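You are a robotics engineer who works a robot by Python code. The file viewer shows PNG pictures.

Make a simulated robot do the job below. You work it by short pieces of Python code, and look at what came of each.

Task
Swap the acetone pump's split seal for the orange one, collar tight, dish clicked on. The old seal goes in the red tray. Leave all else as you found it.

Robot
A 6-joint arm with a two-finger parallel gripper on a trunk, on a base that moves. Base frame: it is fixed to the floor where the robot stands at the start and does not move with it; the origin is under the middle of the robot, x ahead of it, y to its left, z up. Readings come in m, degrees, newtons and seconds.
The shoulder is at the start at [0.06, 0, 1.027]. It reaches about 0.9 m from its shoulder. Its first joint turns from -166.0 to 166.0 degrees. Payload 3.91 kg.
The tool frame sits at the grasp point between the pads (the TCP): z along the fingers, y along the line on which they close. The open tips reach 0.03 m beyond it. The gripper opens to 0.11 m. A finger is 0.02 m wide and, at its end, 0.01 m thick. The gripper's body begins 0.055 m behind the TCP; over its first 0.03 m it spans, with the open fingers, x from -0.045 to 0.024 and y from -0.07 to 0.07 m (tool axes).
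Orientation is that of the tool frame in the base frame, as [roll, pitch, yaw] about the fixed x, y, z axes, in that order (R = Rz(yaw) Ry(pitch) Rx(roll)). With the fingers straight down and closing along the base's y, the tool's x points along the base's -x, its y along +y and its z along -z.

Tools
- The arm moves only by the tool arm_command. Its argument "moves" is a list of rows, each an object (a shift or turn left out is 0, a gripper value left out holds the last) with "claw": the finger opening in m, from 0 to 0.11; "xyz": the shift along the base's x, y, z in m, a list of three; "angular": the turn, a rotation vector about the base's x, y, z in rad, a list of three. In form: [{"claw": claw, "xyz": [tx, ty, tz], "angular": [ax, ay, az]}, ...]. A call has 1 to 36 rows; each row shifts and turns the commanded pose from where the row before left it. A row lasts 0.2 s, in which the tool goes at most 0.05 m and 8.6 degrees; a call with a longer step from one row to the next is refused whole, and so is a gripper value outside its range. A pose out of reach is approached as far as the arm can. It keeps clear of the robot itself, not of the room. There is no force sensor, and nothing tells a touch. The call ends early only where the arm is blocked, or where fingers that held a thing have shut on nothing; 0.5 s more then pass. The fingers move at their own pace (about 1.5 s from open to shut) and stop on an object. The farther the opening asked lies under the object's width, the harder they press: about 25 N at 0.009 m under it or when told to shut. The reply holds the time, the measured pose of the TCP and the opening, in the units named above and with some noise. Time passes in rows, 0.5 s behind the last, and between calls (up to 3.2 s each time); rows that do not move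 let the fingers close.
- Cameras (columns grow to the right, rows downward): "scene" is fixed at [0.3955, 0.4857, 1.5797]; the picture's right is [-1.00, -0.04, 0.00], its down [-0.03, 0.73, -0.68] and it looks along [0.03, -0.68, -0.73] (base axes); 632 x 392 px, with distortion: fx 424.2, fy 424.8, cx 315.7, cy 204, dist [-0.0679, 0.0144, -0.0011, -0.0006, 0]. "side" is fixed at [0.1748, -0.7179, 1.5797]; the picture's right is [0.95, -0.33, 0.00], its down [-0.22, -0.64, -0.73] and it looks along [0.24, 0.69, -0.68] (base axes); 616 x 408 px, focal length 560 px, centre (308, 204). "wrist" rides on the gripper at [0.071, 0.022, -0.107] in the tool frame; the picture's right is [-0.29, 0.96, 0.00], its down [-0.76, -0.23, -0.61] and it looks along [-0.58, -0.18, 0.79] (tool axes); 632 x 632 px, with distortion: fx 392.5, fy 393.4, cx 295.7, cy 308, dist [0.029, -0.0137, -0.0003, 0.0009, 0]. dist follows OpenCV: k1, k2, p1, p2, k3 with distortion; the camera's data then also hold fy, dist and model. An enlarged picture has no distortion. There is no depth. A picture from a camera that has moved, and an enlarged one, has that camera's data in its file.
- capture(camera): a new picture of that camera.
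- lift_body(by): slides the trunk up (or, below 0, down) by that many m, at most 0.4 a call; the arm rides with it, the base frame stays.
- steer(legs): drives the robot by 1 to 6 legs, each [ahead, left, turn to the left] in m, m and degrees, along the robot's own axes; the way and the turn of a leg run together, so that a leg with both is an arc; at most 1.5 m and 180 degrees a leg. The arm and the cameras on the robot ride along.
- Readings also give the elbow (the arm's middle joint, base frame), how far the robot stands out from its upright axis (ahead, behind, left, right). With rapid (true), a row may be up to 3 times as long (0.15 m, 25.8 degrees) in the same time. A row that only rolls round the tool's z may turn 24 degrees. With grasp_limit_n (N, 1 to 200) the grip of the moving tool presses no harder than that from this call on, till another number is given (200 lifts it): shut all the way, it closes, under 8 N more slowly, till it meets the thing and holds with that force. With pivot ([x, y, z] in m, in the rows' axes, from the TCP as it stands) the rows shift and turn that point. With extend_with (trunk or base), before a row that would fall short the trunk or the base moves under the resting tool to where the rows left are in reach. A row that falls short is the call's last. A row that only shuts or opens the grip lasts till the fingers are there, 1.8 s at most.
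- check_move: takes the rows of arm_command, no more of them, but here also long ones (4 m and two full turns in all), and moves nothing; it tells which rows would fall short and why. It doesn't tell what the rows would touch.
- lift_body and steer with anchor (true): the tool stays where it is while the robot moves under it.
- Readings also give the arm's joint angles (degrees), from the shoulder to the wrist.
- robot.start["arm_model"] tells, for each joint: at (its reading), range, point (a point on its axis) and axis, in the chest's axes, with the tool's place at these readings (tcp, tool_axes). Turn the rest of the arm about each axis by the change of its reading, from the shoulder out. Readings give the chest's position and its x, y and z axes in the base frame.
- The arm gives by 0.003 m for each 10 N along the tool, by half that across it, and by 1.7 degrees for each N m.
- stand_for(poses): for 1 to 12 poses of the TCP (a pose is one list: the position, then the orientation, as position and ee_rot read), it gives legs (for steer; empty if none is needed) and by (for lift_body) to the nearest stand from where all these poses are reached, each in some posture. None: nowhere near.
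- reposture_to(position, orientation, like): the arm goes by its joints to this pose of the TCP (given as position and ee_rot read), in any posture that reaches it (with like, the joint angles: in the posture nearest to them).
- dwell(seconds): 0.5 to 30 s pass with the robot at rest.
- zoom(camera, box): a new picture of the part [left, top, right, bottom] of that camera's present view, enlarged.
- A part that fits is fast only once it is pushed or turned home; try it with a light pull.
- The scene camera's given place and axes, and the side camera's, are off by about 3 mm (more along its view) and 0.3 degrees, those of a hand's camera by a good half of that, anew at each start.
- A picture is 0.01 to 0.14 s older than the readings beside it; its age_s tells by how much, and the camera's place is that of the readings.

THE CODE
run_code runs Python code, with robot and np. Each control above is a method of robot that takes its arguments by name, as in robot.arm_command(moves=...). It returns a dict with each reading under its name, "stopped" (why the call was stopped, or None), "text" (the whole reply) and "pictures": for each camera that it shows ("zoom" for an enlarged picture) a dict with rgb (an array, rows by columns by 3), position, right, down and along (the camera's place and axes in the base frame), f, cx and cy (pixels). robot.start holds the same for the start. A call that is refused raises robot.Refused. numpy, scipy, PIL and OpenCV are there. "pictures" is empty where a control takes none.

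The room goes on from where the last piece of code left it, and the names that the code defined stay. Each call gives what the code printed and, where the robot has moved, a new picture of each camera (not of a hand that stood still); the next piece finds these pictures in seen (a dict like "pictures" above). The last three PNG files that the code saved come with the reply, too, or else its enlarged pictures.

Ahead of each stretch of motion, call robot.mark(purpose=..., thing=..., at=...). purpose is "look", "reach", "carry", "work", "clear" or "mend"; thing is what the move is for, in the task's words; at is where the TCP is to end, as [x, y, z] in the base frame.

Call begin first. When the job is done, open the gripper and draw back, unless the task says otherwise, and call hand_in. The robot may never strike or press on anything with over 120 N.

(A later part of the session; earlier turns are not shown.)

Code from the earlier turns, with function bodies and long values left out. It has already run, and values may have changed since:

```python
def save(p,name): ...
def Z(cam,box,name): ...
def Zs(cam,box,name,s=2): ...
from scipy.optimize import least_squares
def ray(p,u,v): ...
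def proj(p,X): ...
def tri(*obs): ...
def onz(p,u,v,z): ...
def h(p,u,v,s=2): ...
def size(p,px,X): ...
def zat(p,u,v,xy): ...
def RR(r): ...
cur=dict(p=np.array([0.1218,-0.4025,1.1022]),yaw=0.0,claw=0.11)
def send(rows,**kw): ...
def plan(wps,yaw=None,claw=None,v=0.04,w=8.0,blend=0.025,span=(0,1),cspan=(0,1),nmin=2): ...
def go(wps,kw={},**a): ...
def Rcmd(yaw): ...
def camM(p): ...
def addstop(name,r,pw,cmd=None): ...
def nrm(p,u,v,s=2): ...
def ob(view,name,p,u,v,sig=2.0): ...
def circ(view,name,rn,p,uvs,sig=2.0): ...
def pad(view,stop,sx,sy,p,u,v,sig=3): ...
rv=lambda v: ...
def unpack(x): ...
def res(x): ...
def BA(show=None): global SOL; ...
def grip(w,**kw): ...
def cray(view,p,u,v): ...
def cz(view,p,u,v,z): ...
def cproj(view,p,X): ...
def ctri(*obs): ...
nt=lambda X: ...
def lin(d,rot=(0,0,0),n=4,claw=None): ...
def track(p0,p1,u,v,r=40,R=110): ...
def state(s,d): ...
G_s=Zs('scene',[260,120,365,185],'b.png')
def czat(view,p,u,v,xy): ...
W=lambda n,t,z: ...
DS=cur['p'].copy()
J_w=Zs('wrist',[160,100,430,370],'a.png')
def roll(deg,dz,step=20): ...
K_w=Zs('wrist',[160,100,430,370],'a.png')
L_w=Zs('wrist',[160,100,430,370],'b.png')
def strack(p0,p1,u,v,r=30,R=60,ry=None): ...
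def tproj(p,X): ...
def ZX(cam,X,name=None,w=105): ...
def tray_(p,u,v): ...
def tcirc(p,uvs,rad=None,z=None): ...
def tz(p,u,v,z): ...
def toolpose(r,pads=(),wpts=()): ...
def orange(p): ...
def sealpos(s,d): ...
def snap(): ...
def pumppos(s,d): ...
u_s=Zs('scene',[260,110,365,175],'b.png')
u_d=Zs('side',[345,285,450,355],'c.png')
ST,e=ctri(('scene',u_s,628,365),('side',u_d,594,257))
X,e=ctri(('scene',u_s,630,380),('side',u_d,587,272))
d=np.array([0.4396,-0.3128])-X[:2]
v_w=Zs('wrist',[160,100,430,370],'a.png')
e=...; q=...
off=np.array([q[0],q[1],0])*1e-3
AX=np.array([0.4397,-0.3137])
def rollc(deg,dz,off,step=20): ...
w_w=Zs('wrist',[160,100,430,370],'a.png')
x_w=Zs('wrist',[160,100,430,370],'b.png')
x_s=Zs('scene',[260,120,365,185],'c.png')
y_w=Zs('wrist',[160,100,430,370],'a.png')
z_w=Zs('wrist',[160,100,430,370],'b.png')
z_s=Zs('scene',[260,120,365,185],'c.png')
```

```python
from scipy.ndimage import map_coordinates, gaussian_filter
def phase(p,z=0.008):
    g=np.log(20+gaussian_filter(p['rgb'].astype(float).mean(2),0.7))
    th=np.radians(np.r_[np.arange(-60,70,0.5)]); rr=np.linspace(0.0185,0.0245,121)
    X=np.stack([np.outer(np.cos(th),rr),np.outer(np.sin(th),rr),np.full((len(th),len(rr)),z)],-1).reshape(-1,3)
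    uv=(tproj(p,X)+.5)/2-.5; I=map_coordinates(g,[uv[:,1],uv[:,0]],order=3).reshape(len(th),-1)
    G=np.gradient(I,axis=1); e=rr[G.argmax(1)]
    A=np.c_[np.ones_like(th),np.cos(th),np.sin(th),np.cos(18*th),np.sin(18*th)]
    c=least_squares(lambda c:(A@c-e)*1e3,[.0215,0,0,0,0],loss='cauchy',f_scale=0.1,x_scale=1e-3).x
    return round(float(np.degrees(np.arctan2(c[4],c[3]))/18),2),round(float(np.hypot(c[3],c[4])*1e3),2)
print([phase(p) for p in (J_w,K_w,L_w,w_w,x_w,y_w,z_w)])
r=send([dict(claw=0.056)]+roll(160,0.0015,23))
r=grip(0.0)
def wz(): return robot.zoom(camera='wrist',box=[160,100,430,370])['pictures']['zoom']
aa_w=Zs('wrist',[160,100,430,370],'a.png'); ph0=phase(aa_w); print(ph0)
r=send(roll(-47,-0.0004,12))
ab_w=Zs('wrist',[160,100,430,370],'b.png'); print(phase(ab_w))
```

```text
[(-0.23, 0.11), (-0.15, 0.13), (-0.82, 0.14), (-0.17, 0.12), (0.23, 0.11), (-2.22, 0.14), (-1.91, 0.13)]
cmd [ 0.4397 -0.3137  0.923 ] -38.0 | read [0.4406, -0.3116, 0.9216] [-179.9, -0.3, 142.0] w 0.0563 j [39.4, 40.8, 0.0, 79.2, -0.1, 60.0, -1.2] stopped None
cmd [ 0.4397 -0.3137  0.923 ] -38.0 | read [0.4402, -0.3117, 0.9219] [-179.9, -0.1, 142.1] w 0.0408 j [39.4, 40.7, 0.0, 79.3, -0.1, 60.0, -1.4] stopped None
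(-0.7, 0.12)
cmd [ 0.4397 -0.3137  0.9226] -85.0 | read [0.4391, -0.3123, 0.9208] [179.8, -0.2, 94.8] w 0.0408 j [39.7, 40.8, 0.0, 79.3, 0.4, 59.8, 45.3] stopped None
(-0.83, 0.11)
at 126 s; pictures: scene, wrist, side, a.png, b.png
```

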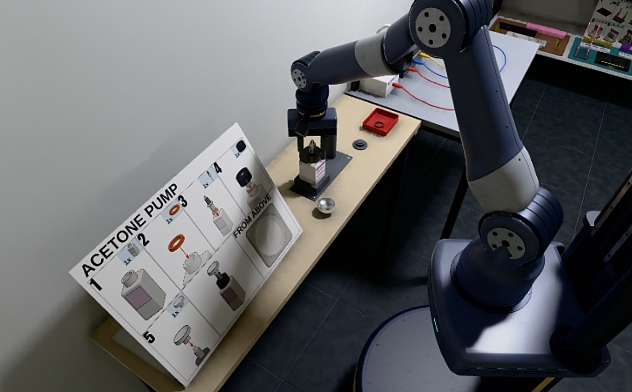

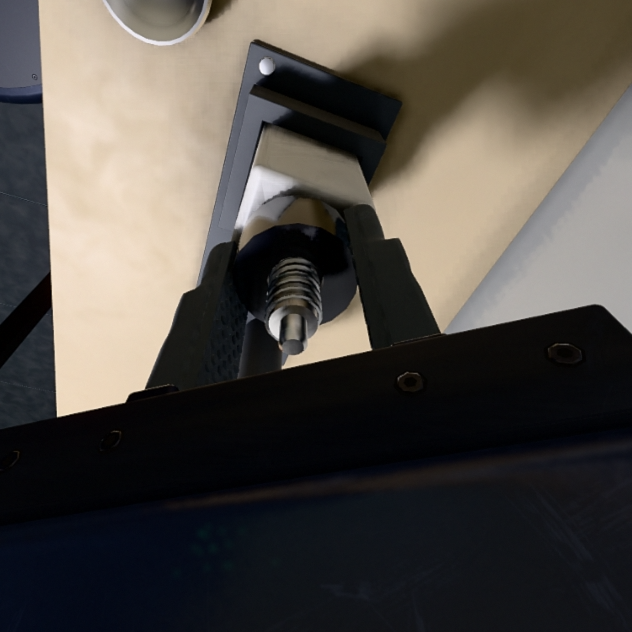

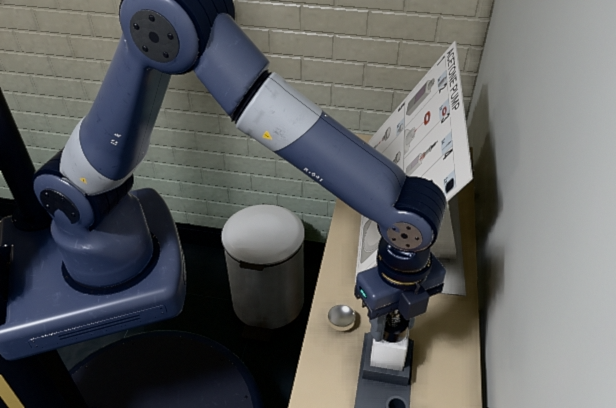

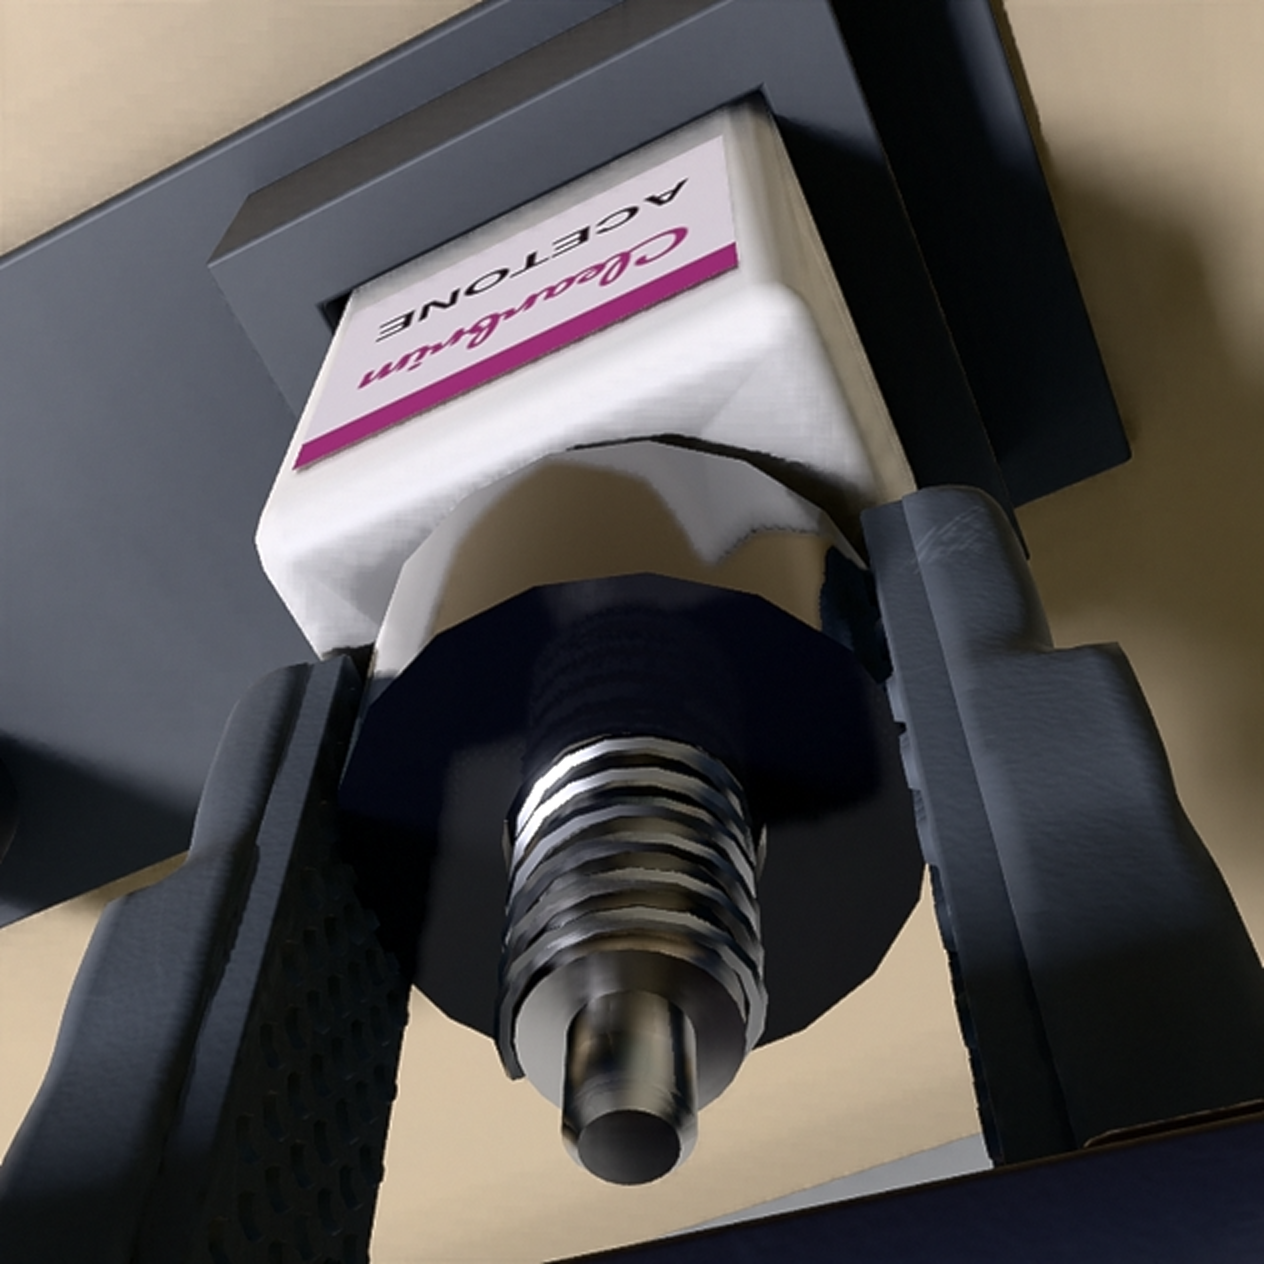

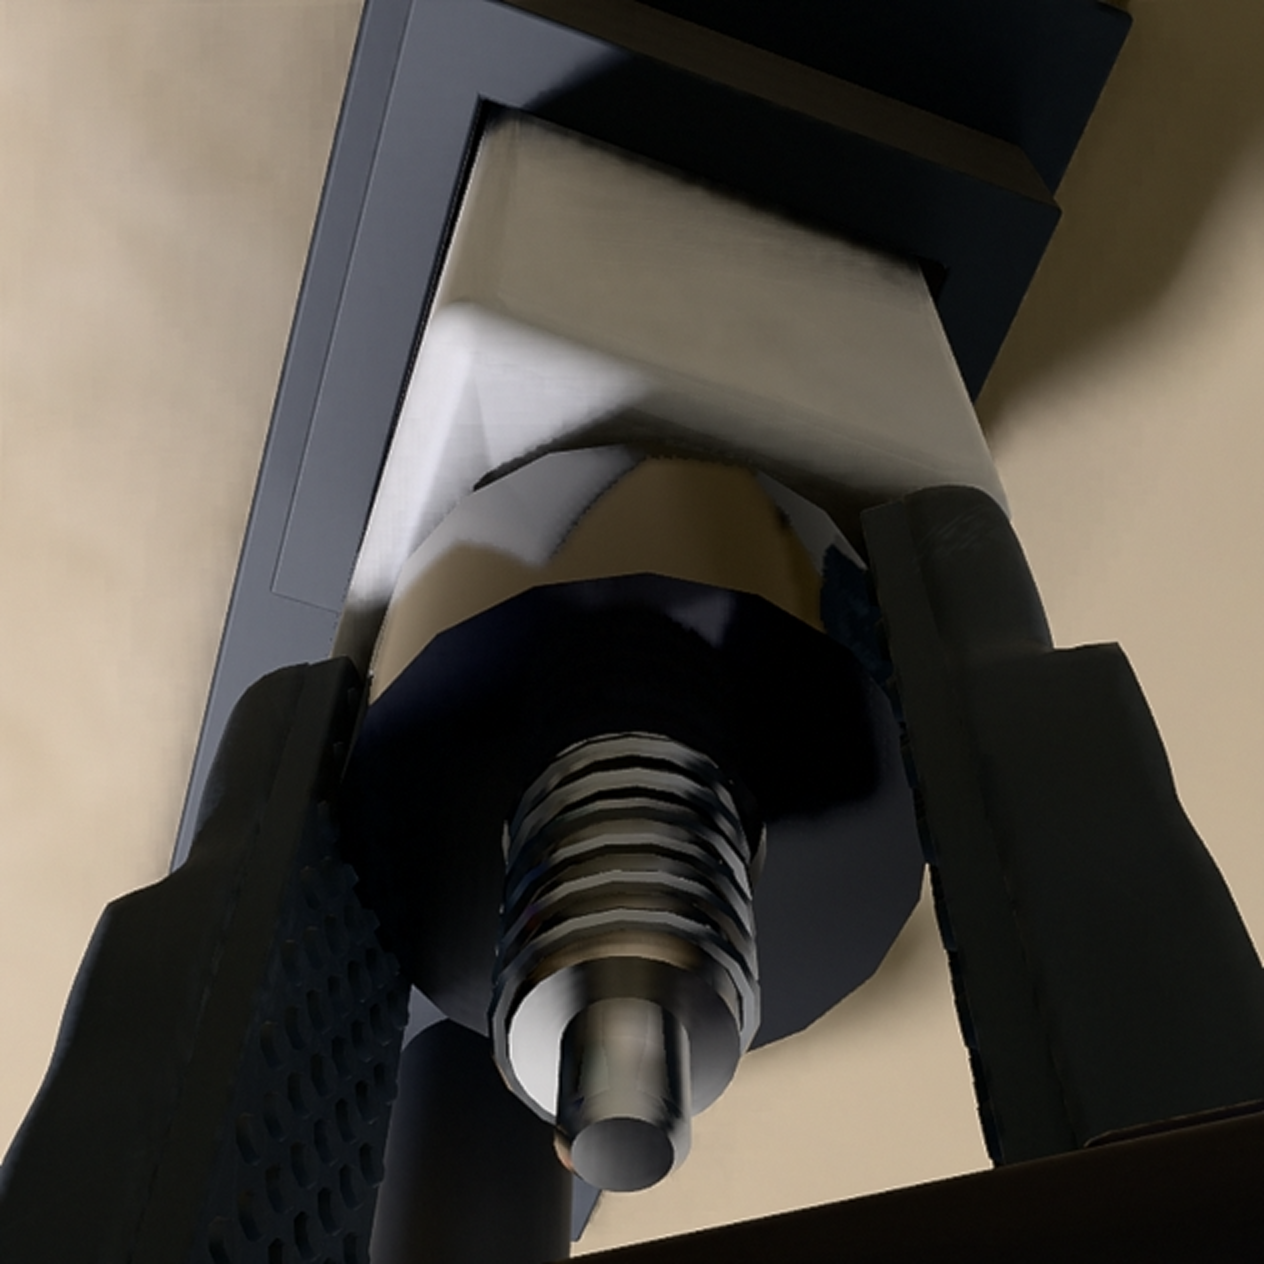

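```python
tot=691
for st in (26,8,8,8):
    r=send(roll(-st,-0.003*st/360,8)); tot+=st
    p=wz(); ph=phase(p); lag=(r['ee_rot'][2]-(180+cur['yaw'])+180)%360-180
    print(tot,ph,'lag',round(lag,1))
    if abs(ph[0]-ph0[0])>2 or lag>1.2 or r['stopped']: break
ac_w=Zs('wrist',[160,100,430,370],'a.png'); ac_s=Zs('scene',[260,120,365,185],'b.png'); ac_d=Zs('side',[345,275,450,345],'c.png')
```

```text
cmd [ 0.4397 -0.3137  0.9224] -111.0 | read [0.4393, -0.3123, 0.9206] [179.9, -0.3, 68.9] w 0.0408 j [39.7, 40.8, 0.0, 79.3, 0.4, 59.7, 71.0] stopped None
717 (-1.38, 0.11) lag -0.1
cmd [ 0.4397 -0.3137  0.9223] -119.0 | read [0.4394, -0.3118, 0.9207] [179.7, -0.3, 61.3] w 0.0408 j [39.5, 40.7, 0.0, 79.6, 0.3, 59.4, 79.1] stopped None
725 (-1.06, 0.11) lag 0.3
cmd [ 0.4397 -0.3137  0.9223] -127.0 | read [0.4389, -0.3119, 0.9217] [179.8, -0.3, 53.7] w 0.0408 j [39.5, 40.7, 0.0, 79.5, 0.2, 59.5, 86.7] stopped None
733 (-1.16, 0.11) lag 0.7
cmd [ 0.4397 -0.3137  0.9222] -135.0 | read [0.4392, -0.3123, 0.9217] [179.9, -0.1, 46.3] w 0.0408 j [39.5, 40.9, 0.0, 79.2, 0.1, 59.8, 94.0] stopped None
741 (-2.14, 0.11) lag 1.3
at 130 s; pictures: scene, wrist, side, a.png, b.png, c.png
```

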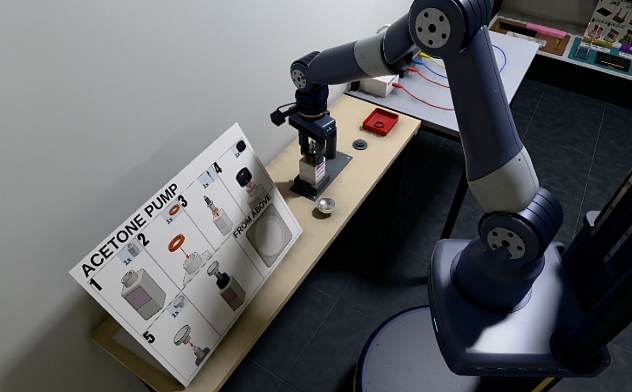

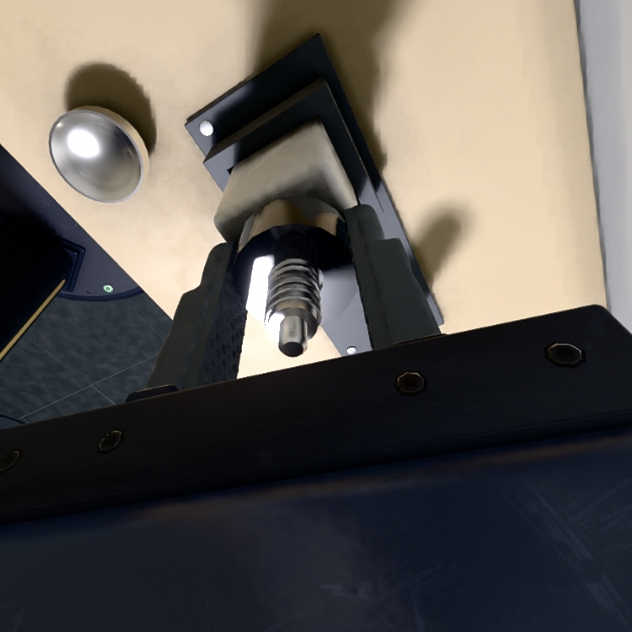

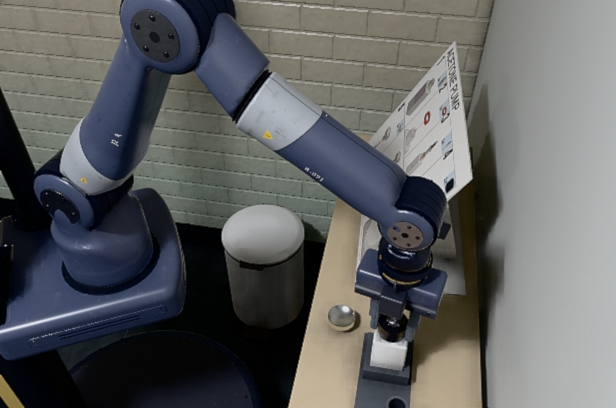

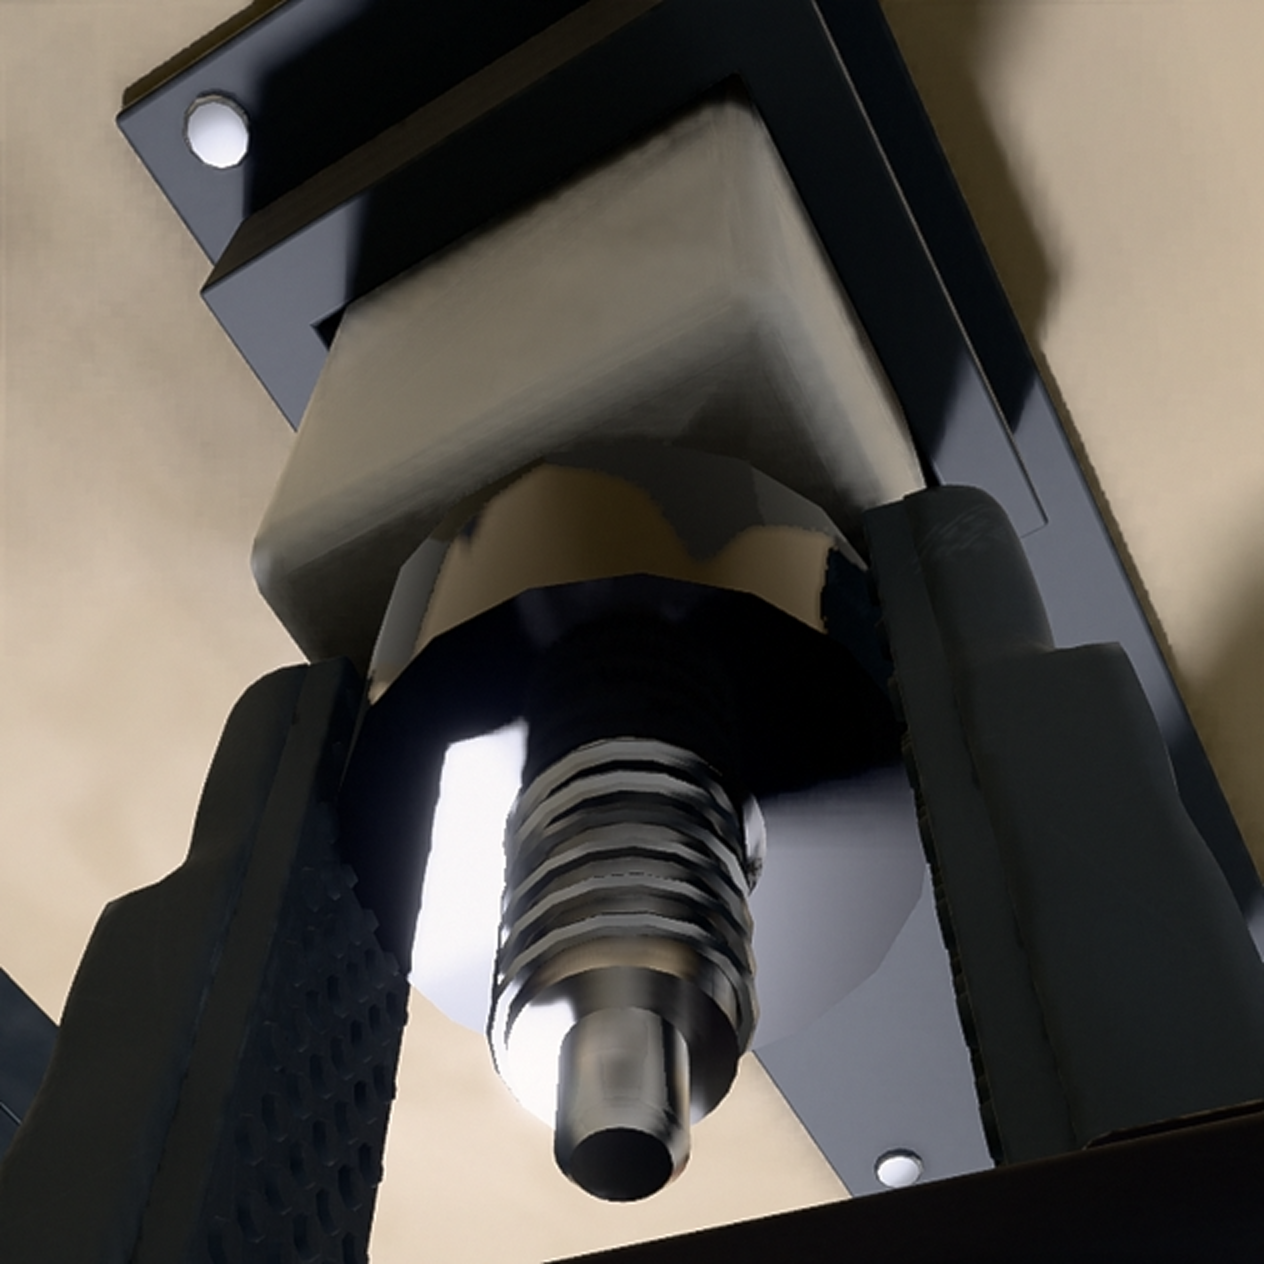

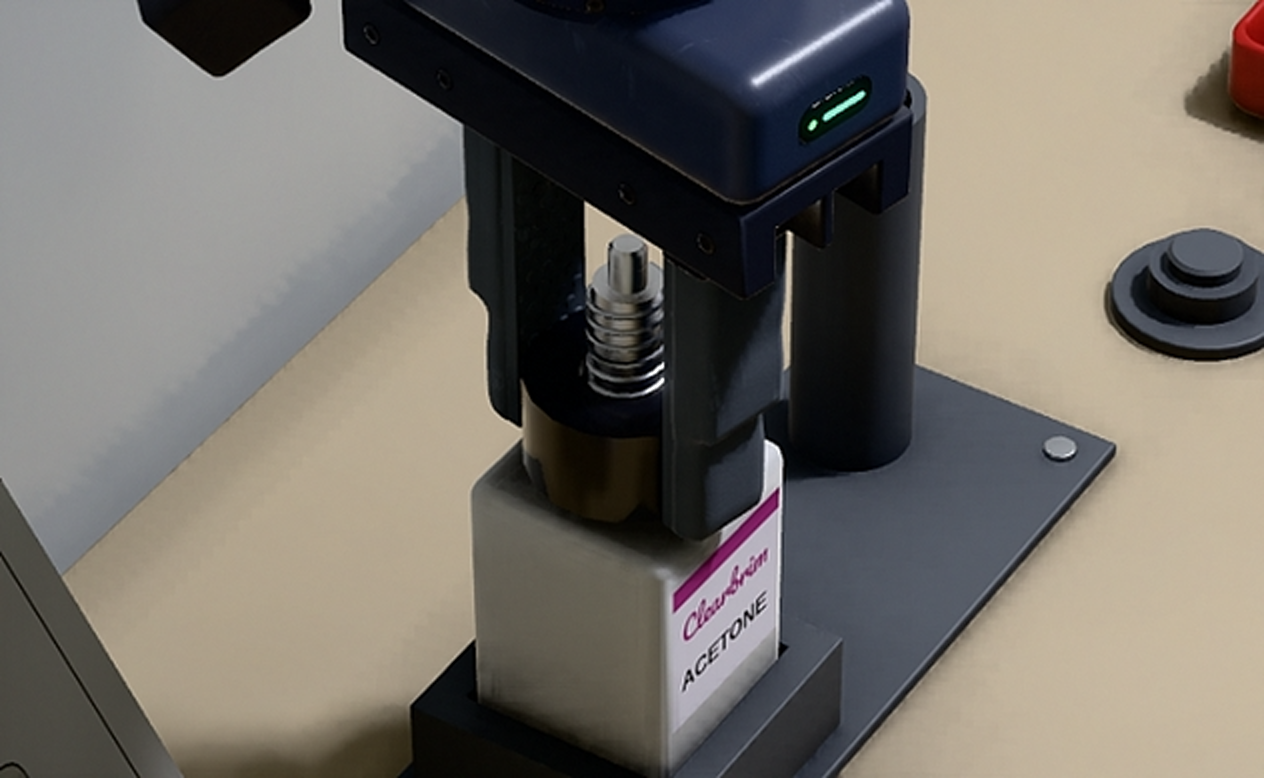

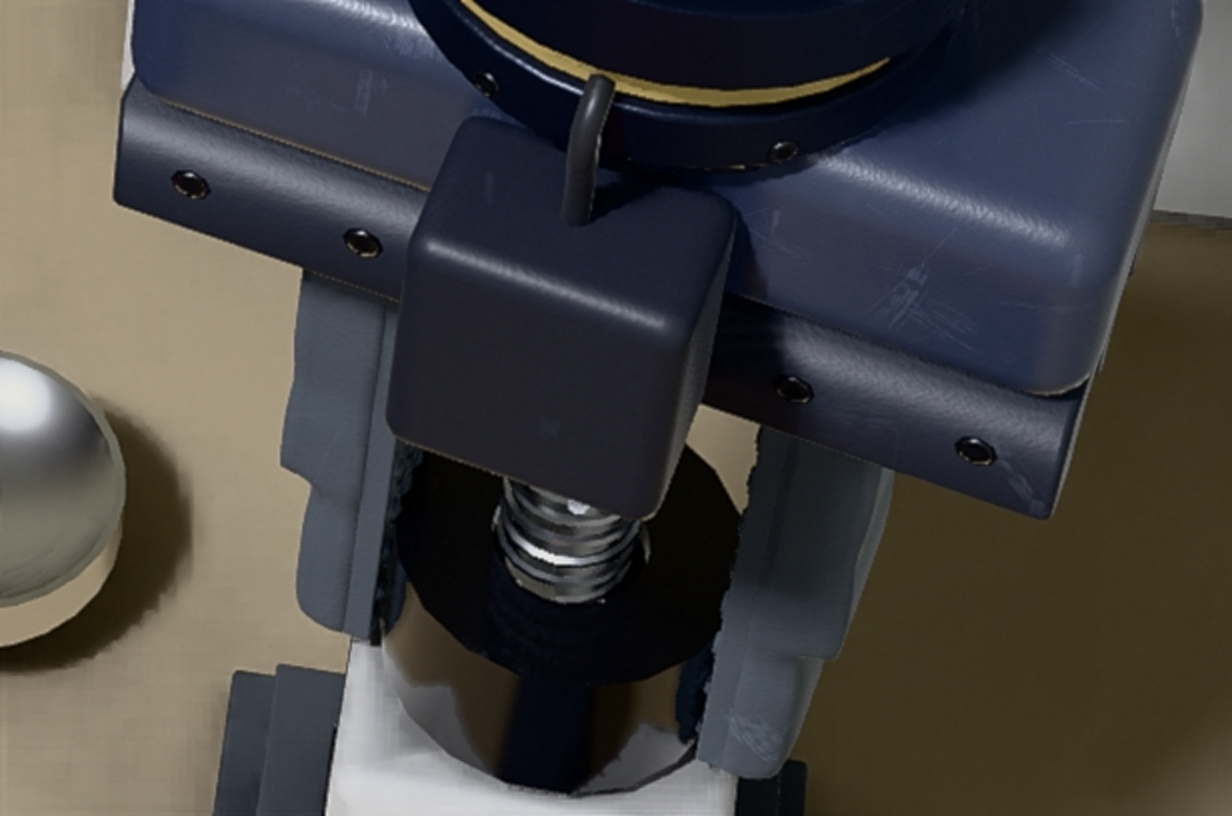

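```python
r=send(roll(-7,0,5)); tot+=7
p=Zs('wrist',[160,100,430,370],'a.png'); ph=phase(p); lag=(r['ee_rot'][2]-(180+cur['yaw'])+180)%360-180
print(tot,ph,'lag',round(lag,1))
ds_=ZX('scene',[*DS[:2],0.825],'b.png'); dd_=ZX('side',[*DS[:2],0.825],'c.png')
```

```text
cmd [ 0.4397 -0.3137  0.9222] -142.0 | read [0.4392, -0.3124, 0.9212] [179.9, -0.1, 39.6] w 0.0411 j [39.5, 40.8, 0.0, 79.3, 0.1, 59.8, 100.8] stopped None
748 (-5.97, 0.13) lag 1.6
at 131 s; pictures: scene, wrist, side, a.png, b.png, c.png
```

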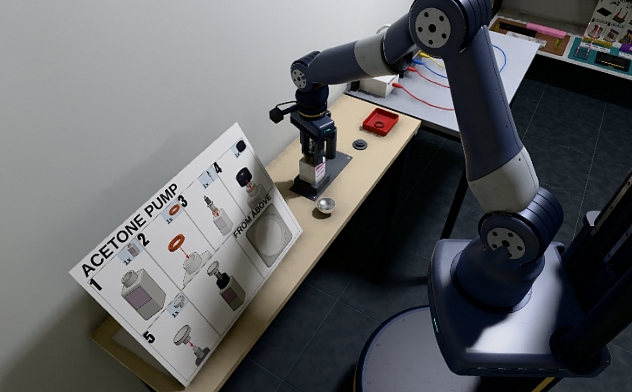

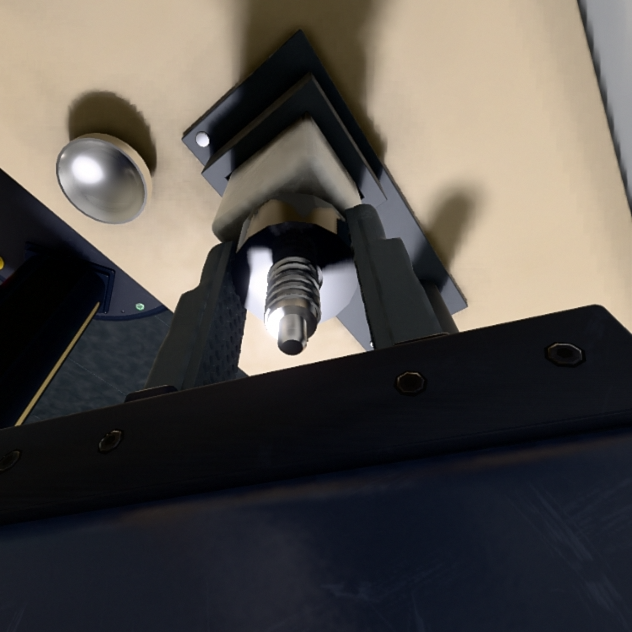

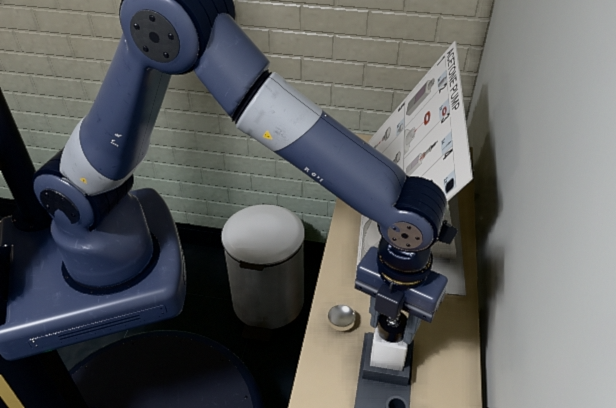

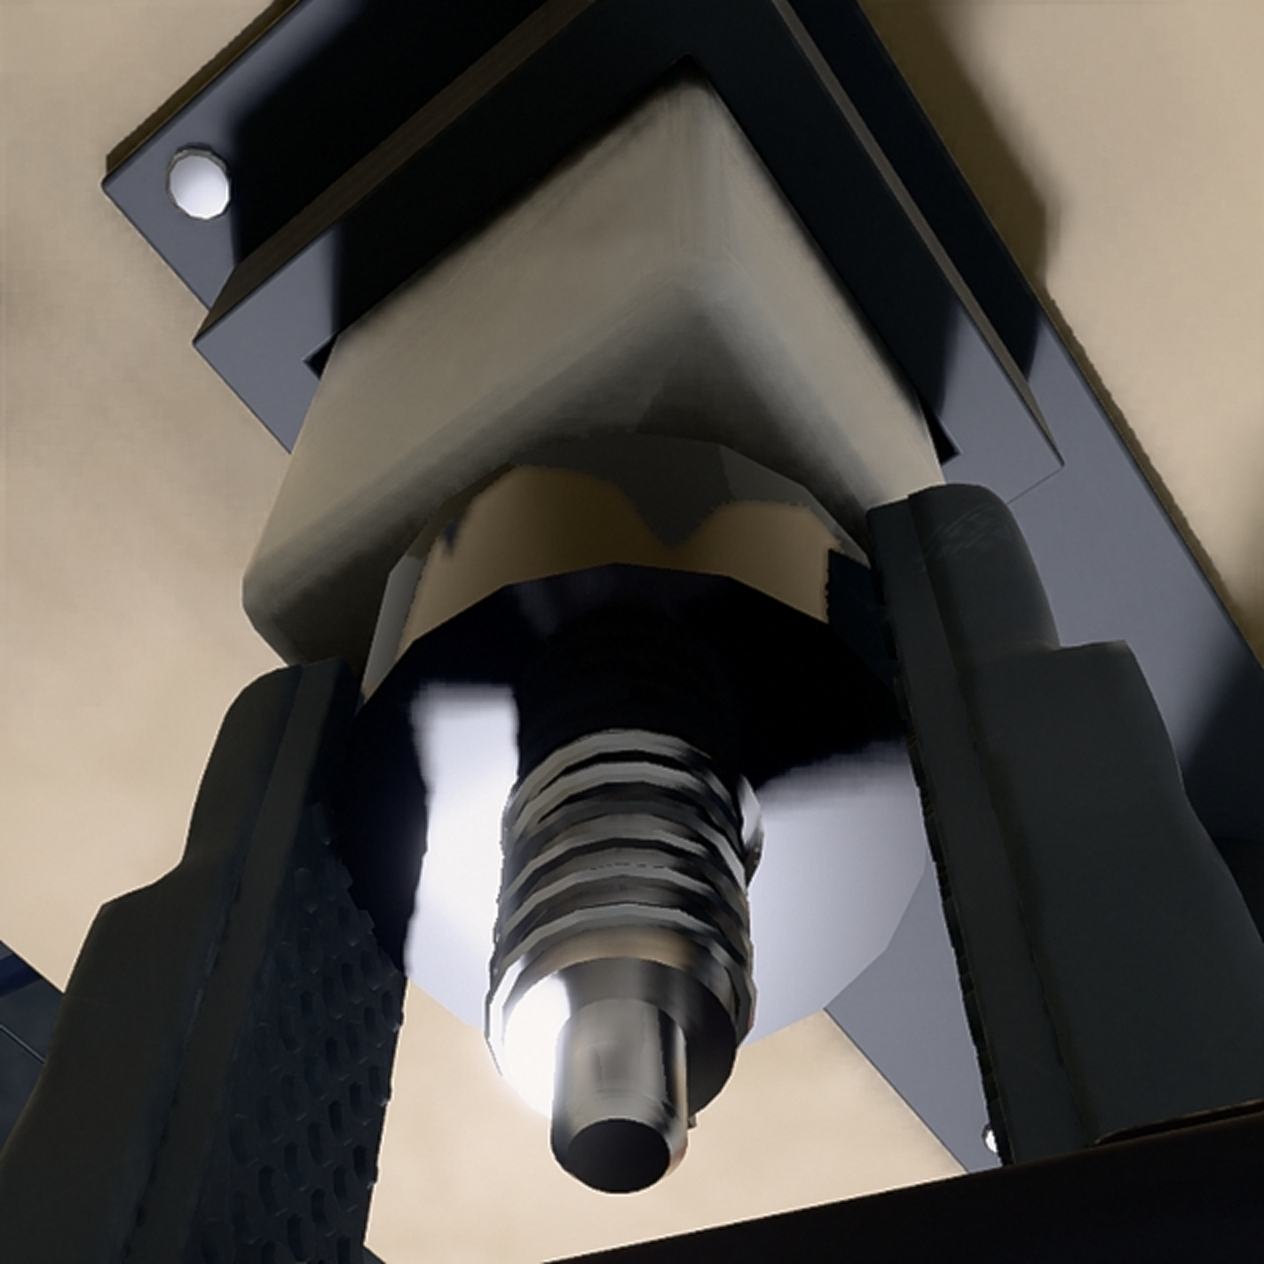

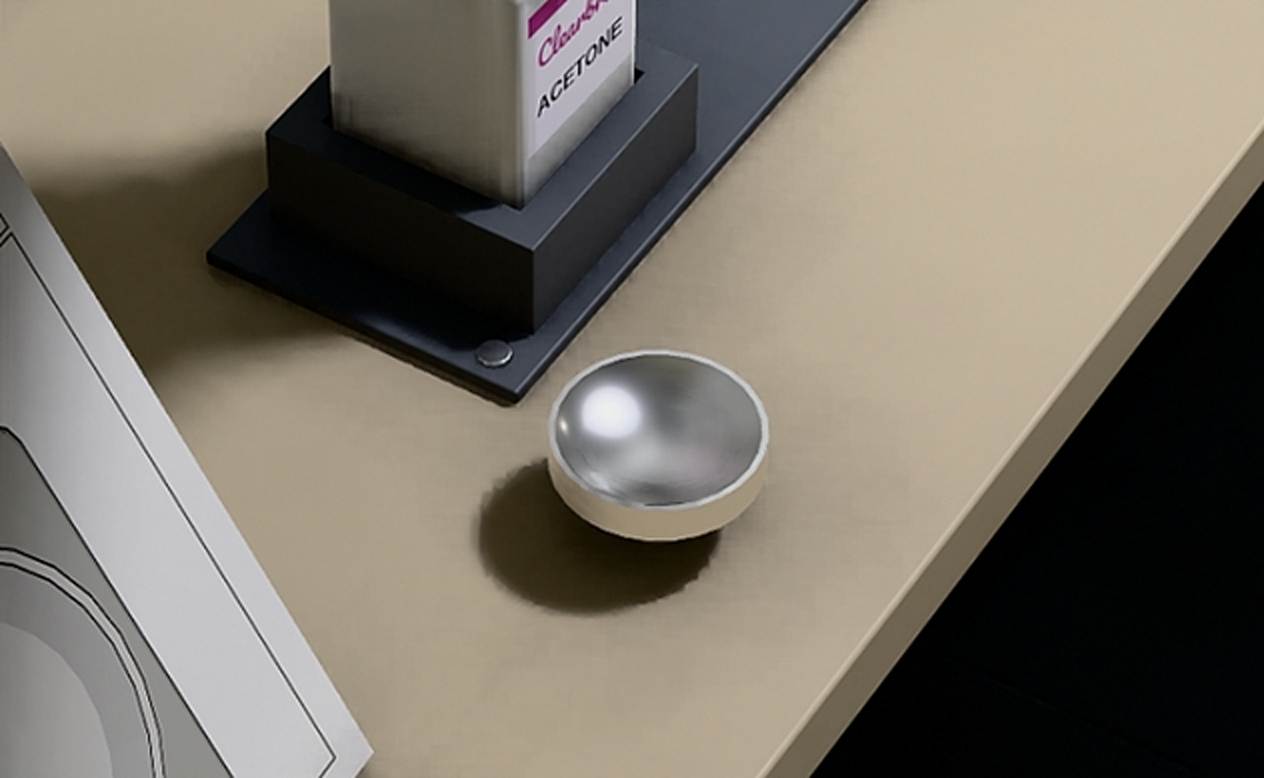

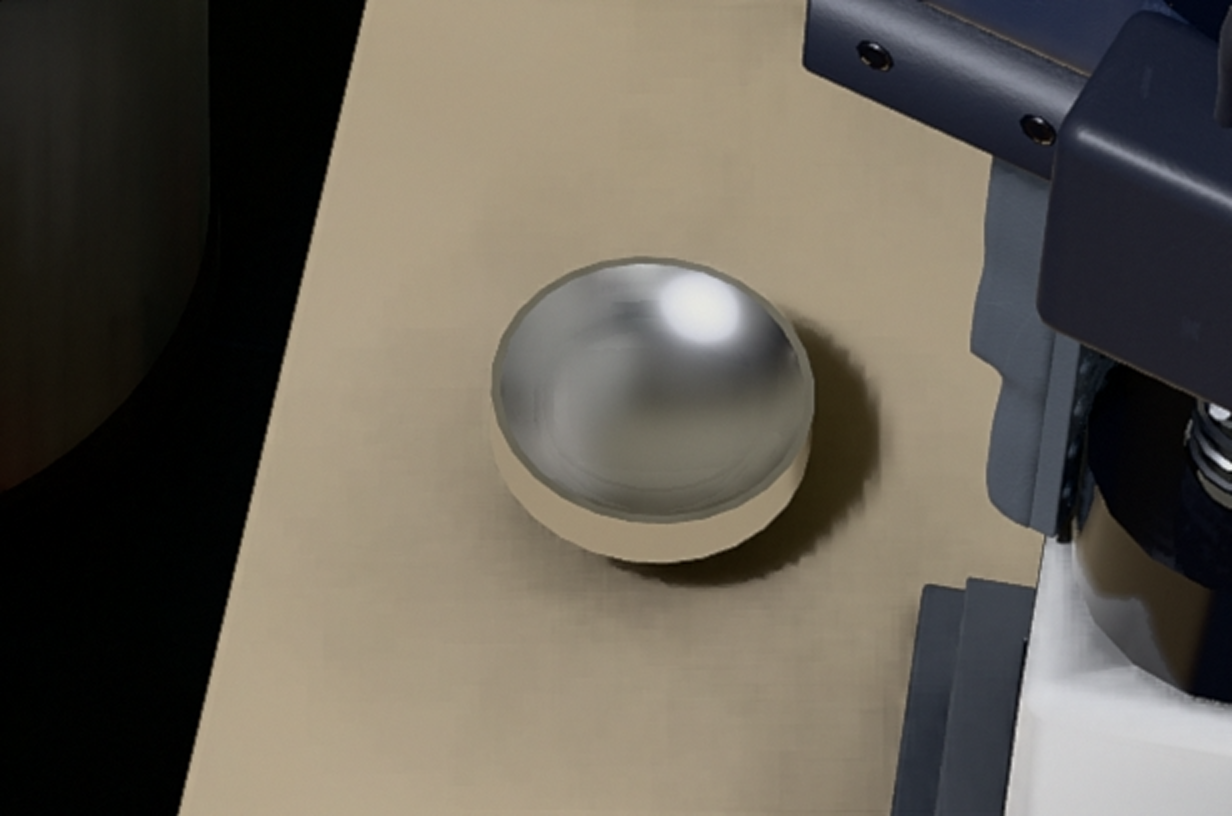

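```python
DP,e=ctri(('scene',ds_,659,429),('side',dd_,653,390)); print(DP,e)
robot.mark(purpose='clear',thing='collar',at=[*AX,0.99])
r=grip(0.064)
d2=DP[:2]+[0.0003,-0.0005]
robot.mark(purpose='reach',thing='dish',at=[*d2,DP[2]+0.015])
r=go([[*AX,1.0],[*d2,1.0],[*d2,DP[2]+0.015]],yaw=-105,span=(0.15,0.55),blend=0.035)
ad_w=Zs('wrist',[200,180,400,380],'a.png'); ad_d=Zs('side',[345,275,450,345],'b.png')
```

```text
[ 0.3998 -0.2218  0.8236] [0.0, 0.0]
cmd [ 0.4397 -0.3137  0.9222] -142.0 | read [0.4392, -0.3114, 0.9222] [179.9, 0.0, 38.1] w 0.064 j [39.5, 40.7, 0.0, 79.4, 0.1, 59.8, 102.4] stopped None
cmd [ 0.4001 -0.2223  0.8386] -105.0 | read [0.4006, -0.2194, 0.8383] [-179.9, 0.2, 74.9] w 0.064 j [32.9, 40.7, 0.0, 99.8, -0.2, 39.5, 72.4] stopped None
at 135 s; pictures: scene, wrist, side, a.png, b.png
```

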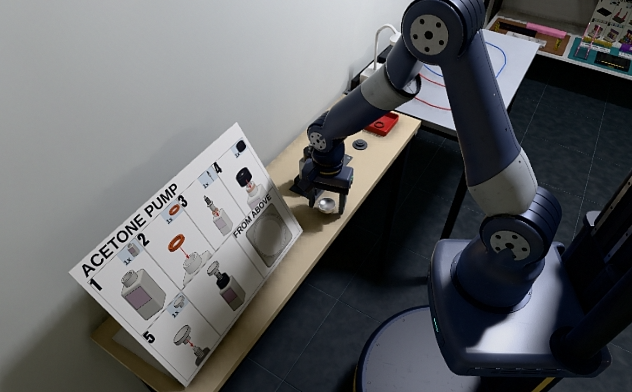

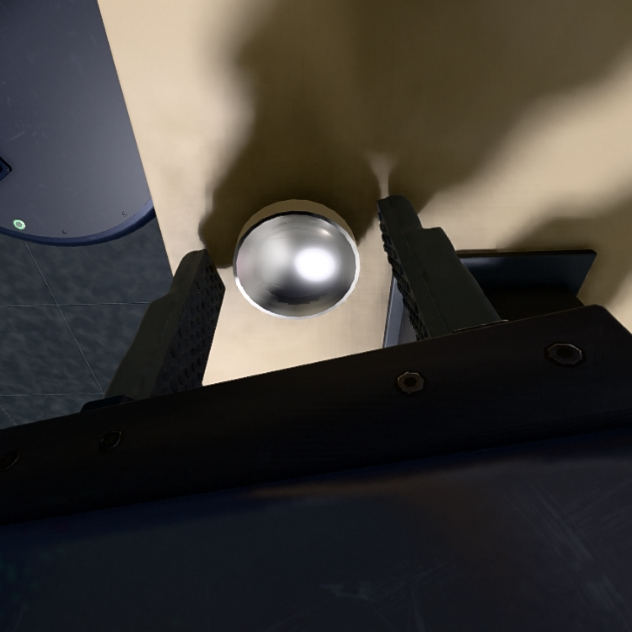

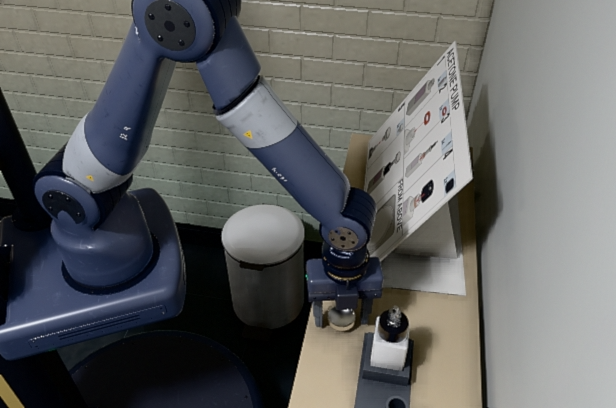

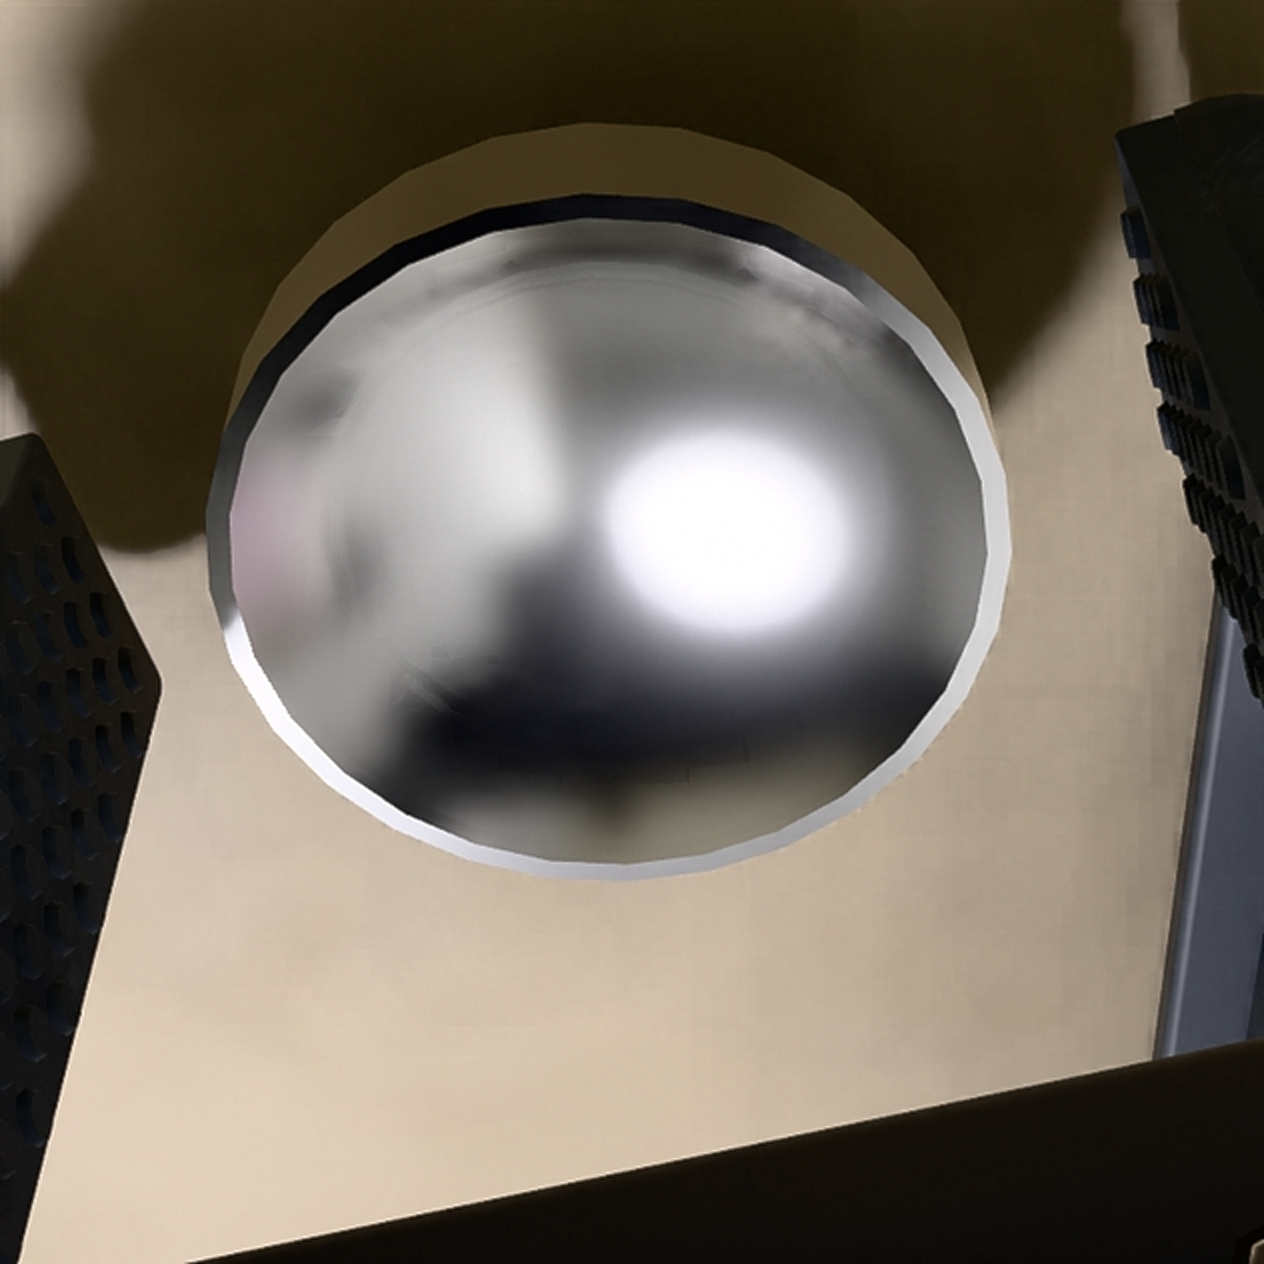

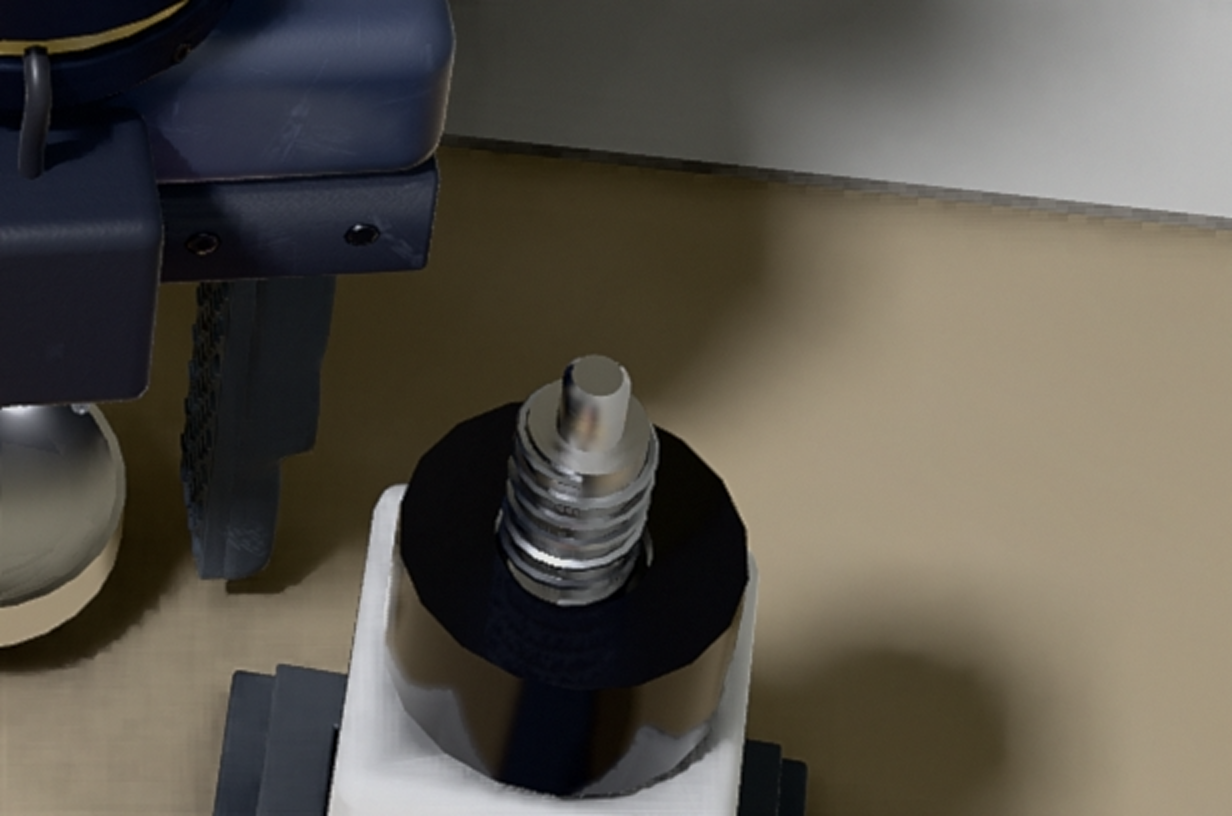

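```python
r=grip(0.0)
e3=np.array([0.4393,-0.3138])
robot.mark(purpose='carry',thing='dish',at=[*e3,0.976])
rows=plan([[*cur['p'][:2],1.018],[*e3,1.018],[*e3,0.997]],blend=0.03)+lin([0,0,-0.006],n=2)
r=send(rows)
ae_w=Zs('wrist',[200,130,400,330],'a.png'); ae_s=Zs('scene',[260,120,365,185],'b.png'); ae_d=Zs('side',[345,275,450,345],'c.png')
```

```text
cmd [ 0.4001 -0.2223  0.8386] -105.0 | read [0.4004, -0.2194, 0.8386] [-179.8, 0.3, 74.9] w 0.0433 j [32.9, 40.6, 0.0, 99.8, -0.3, 39.7, 72.4] stopped None
cmd [ 0.4393 -0.3138  0.991 ] -105.0 | read [0.4394, -0.3119, 0.9914] [-179.8, 0.3, 74.9] w 0.0433 j [39.3, 35.2, 0.0, 75.1, -0.2, 69.7, 65.9] stopped None
at 139 s; pictures: scene, wrist, side, a.png, b.png, c.png
```

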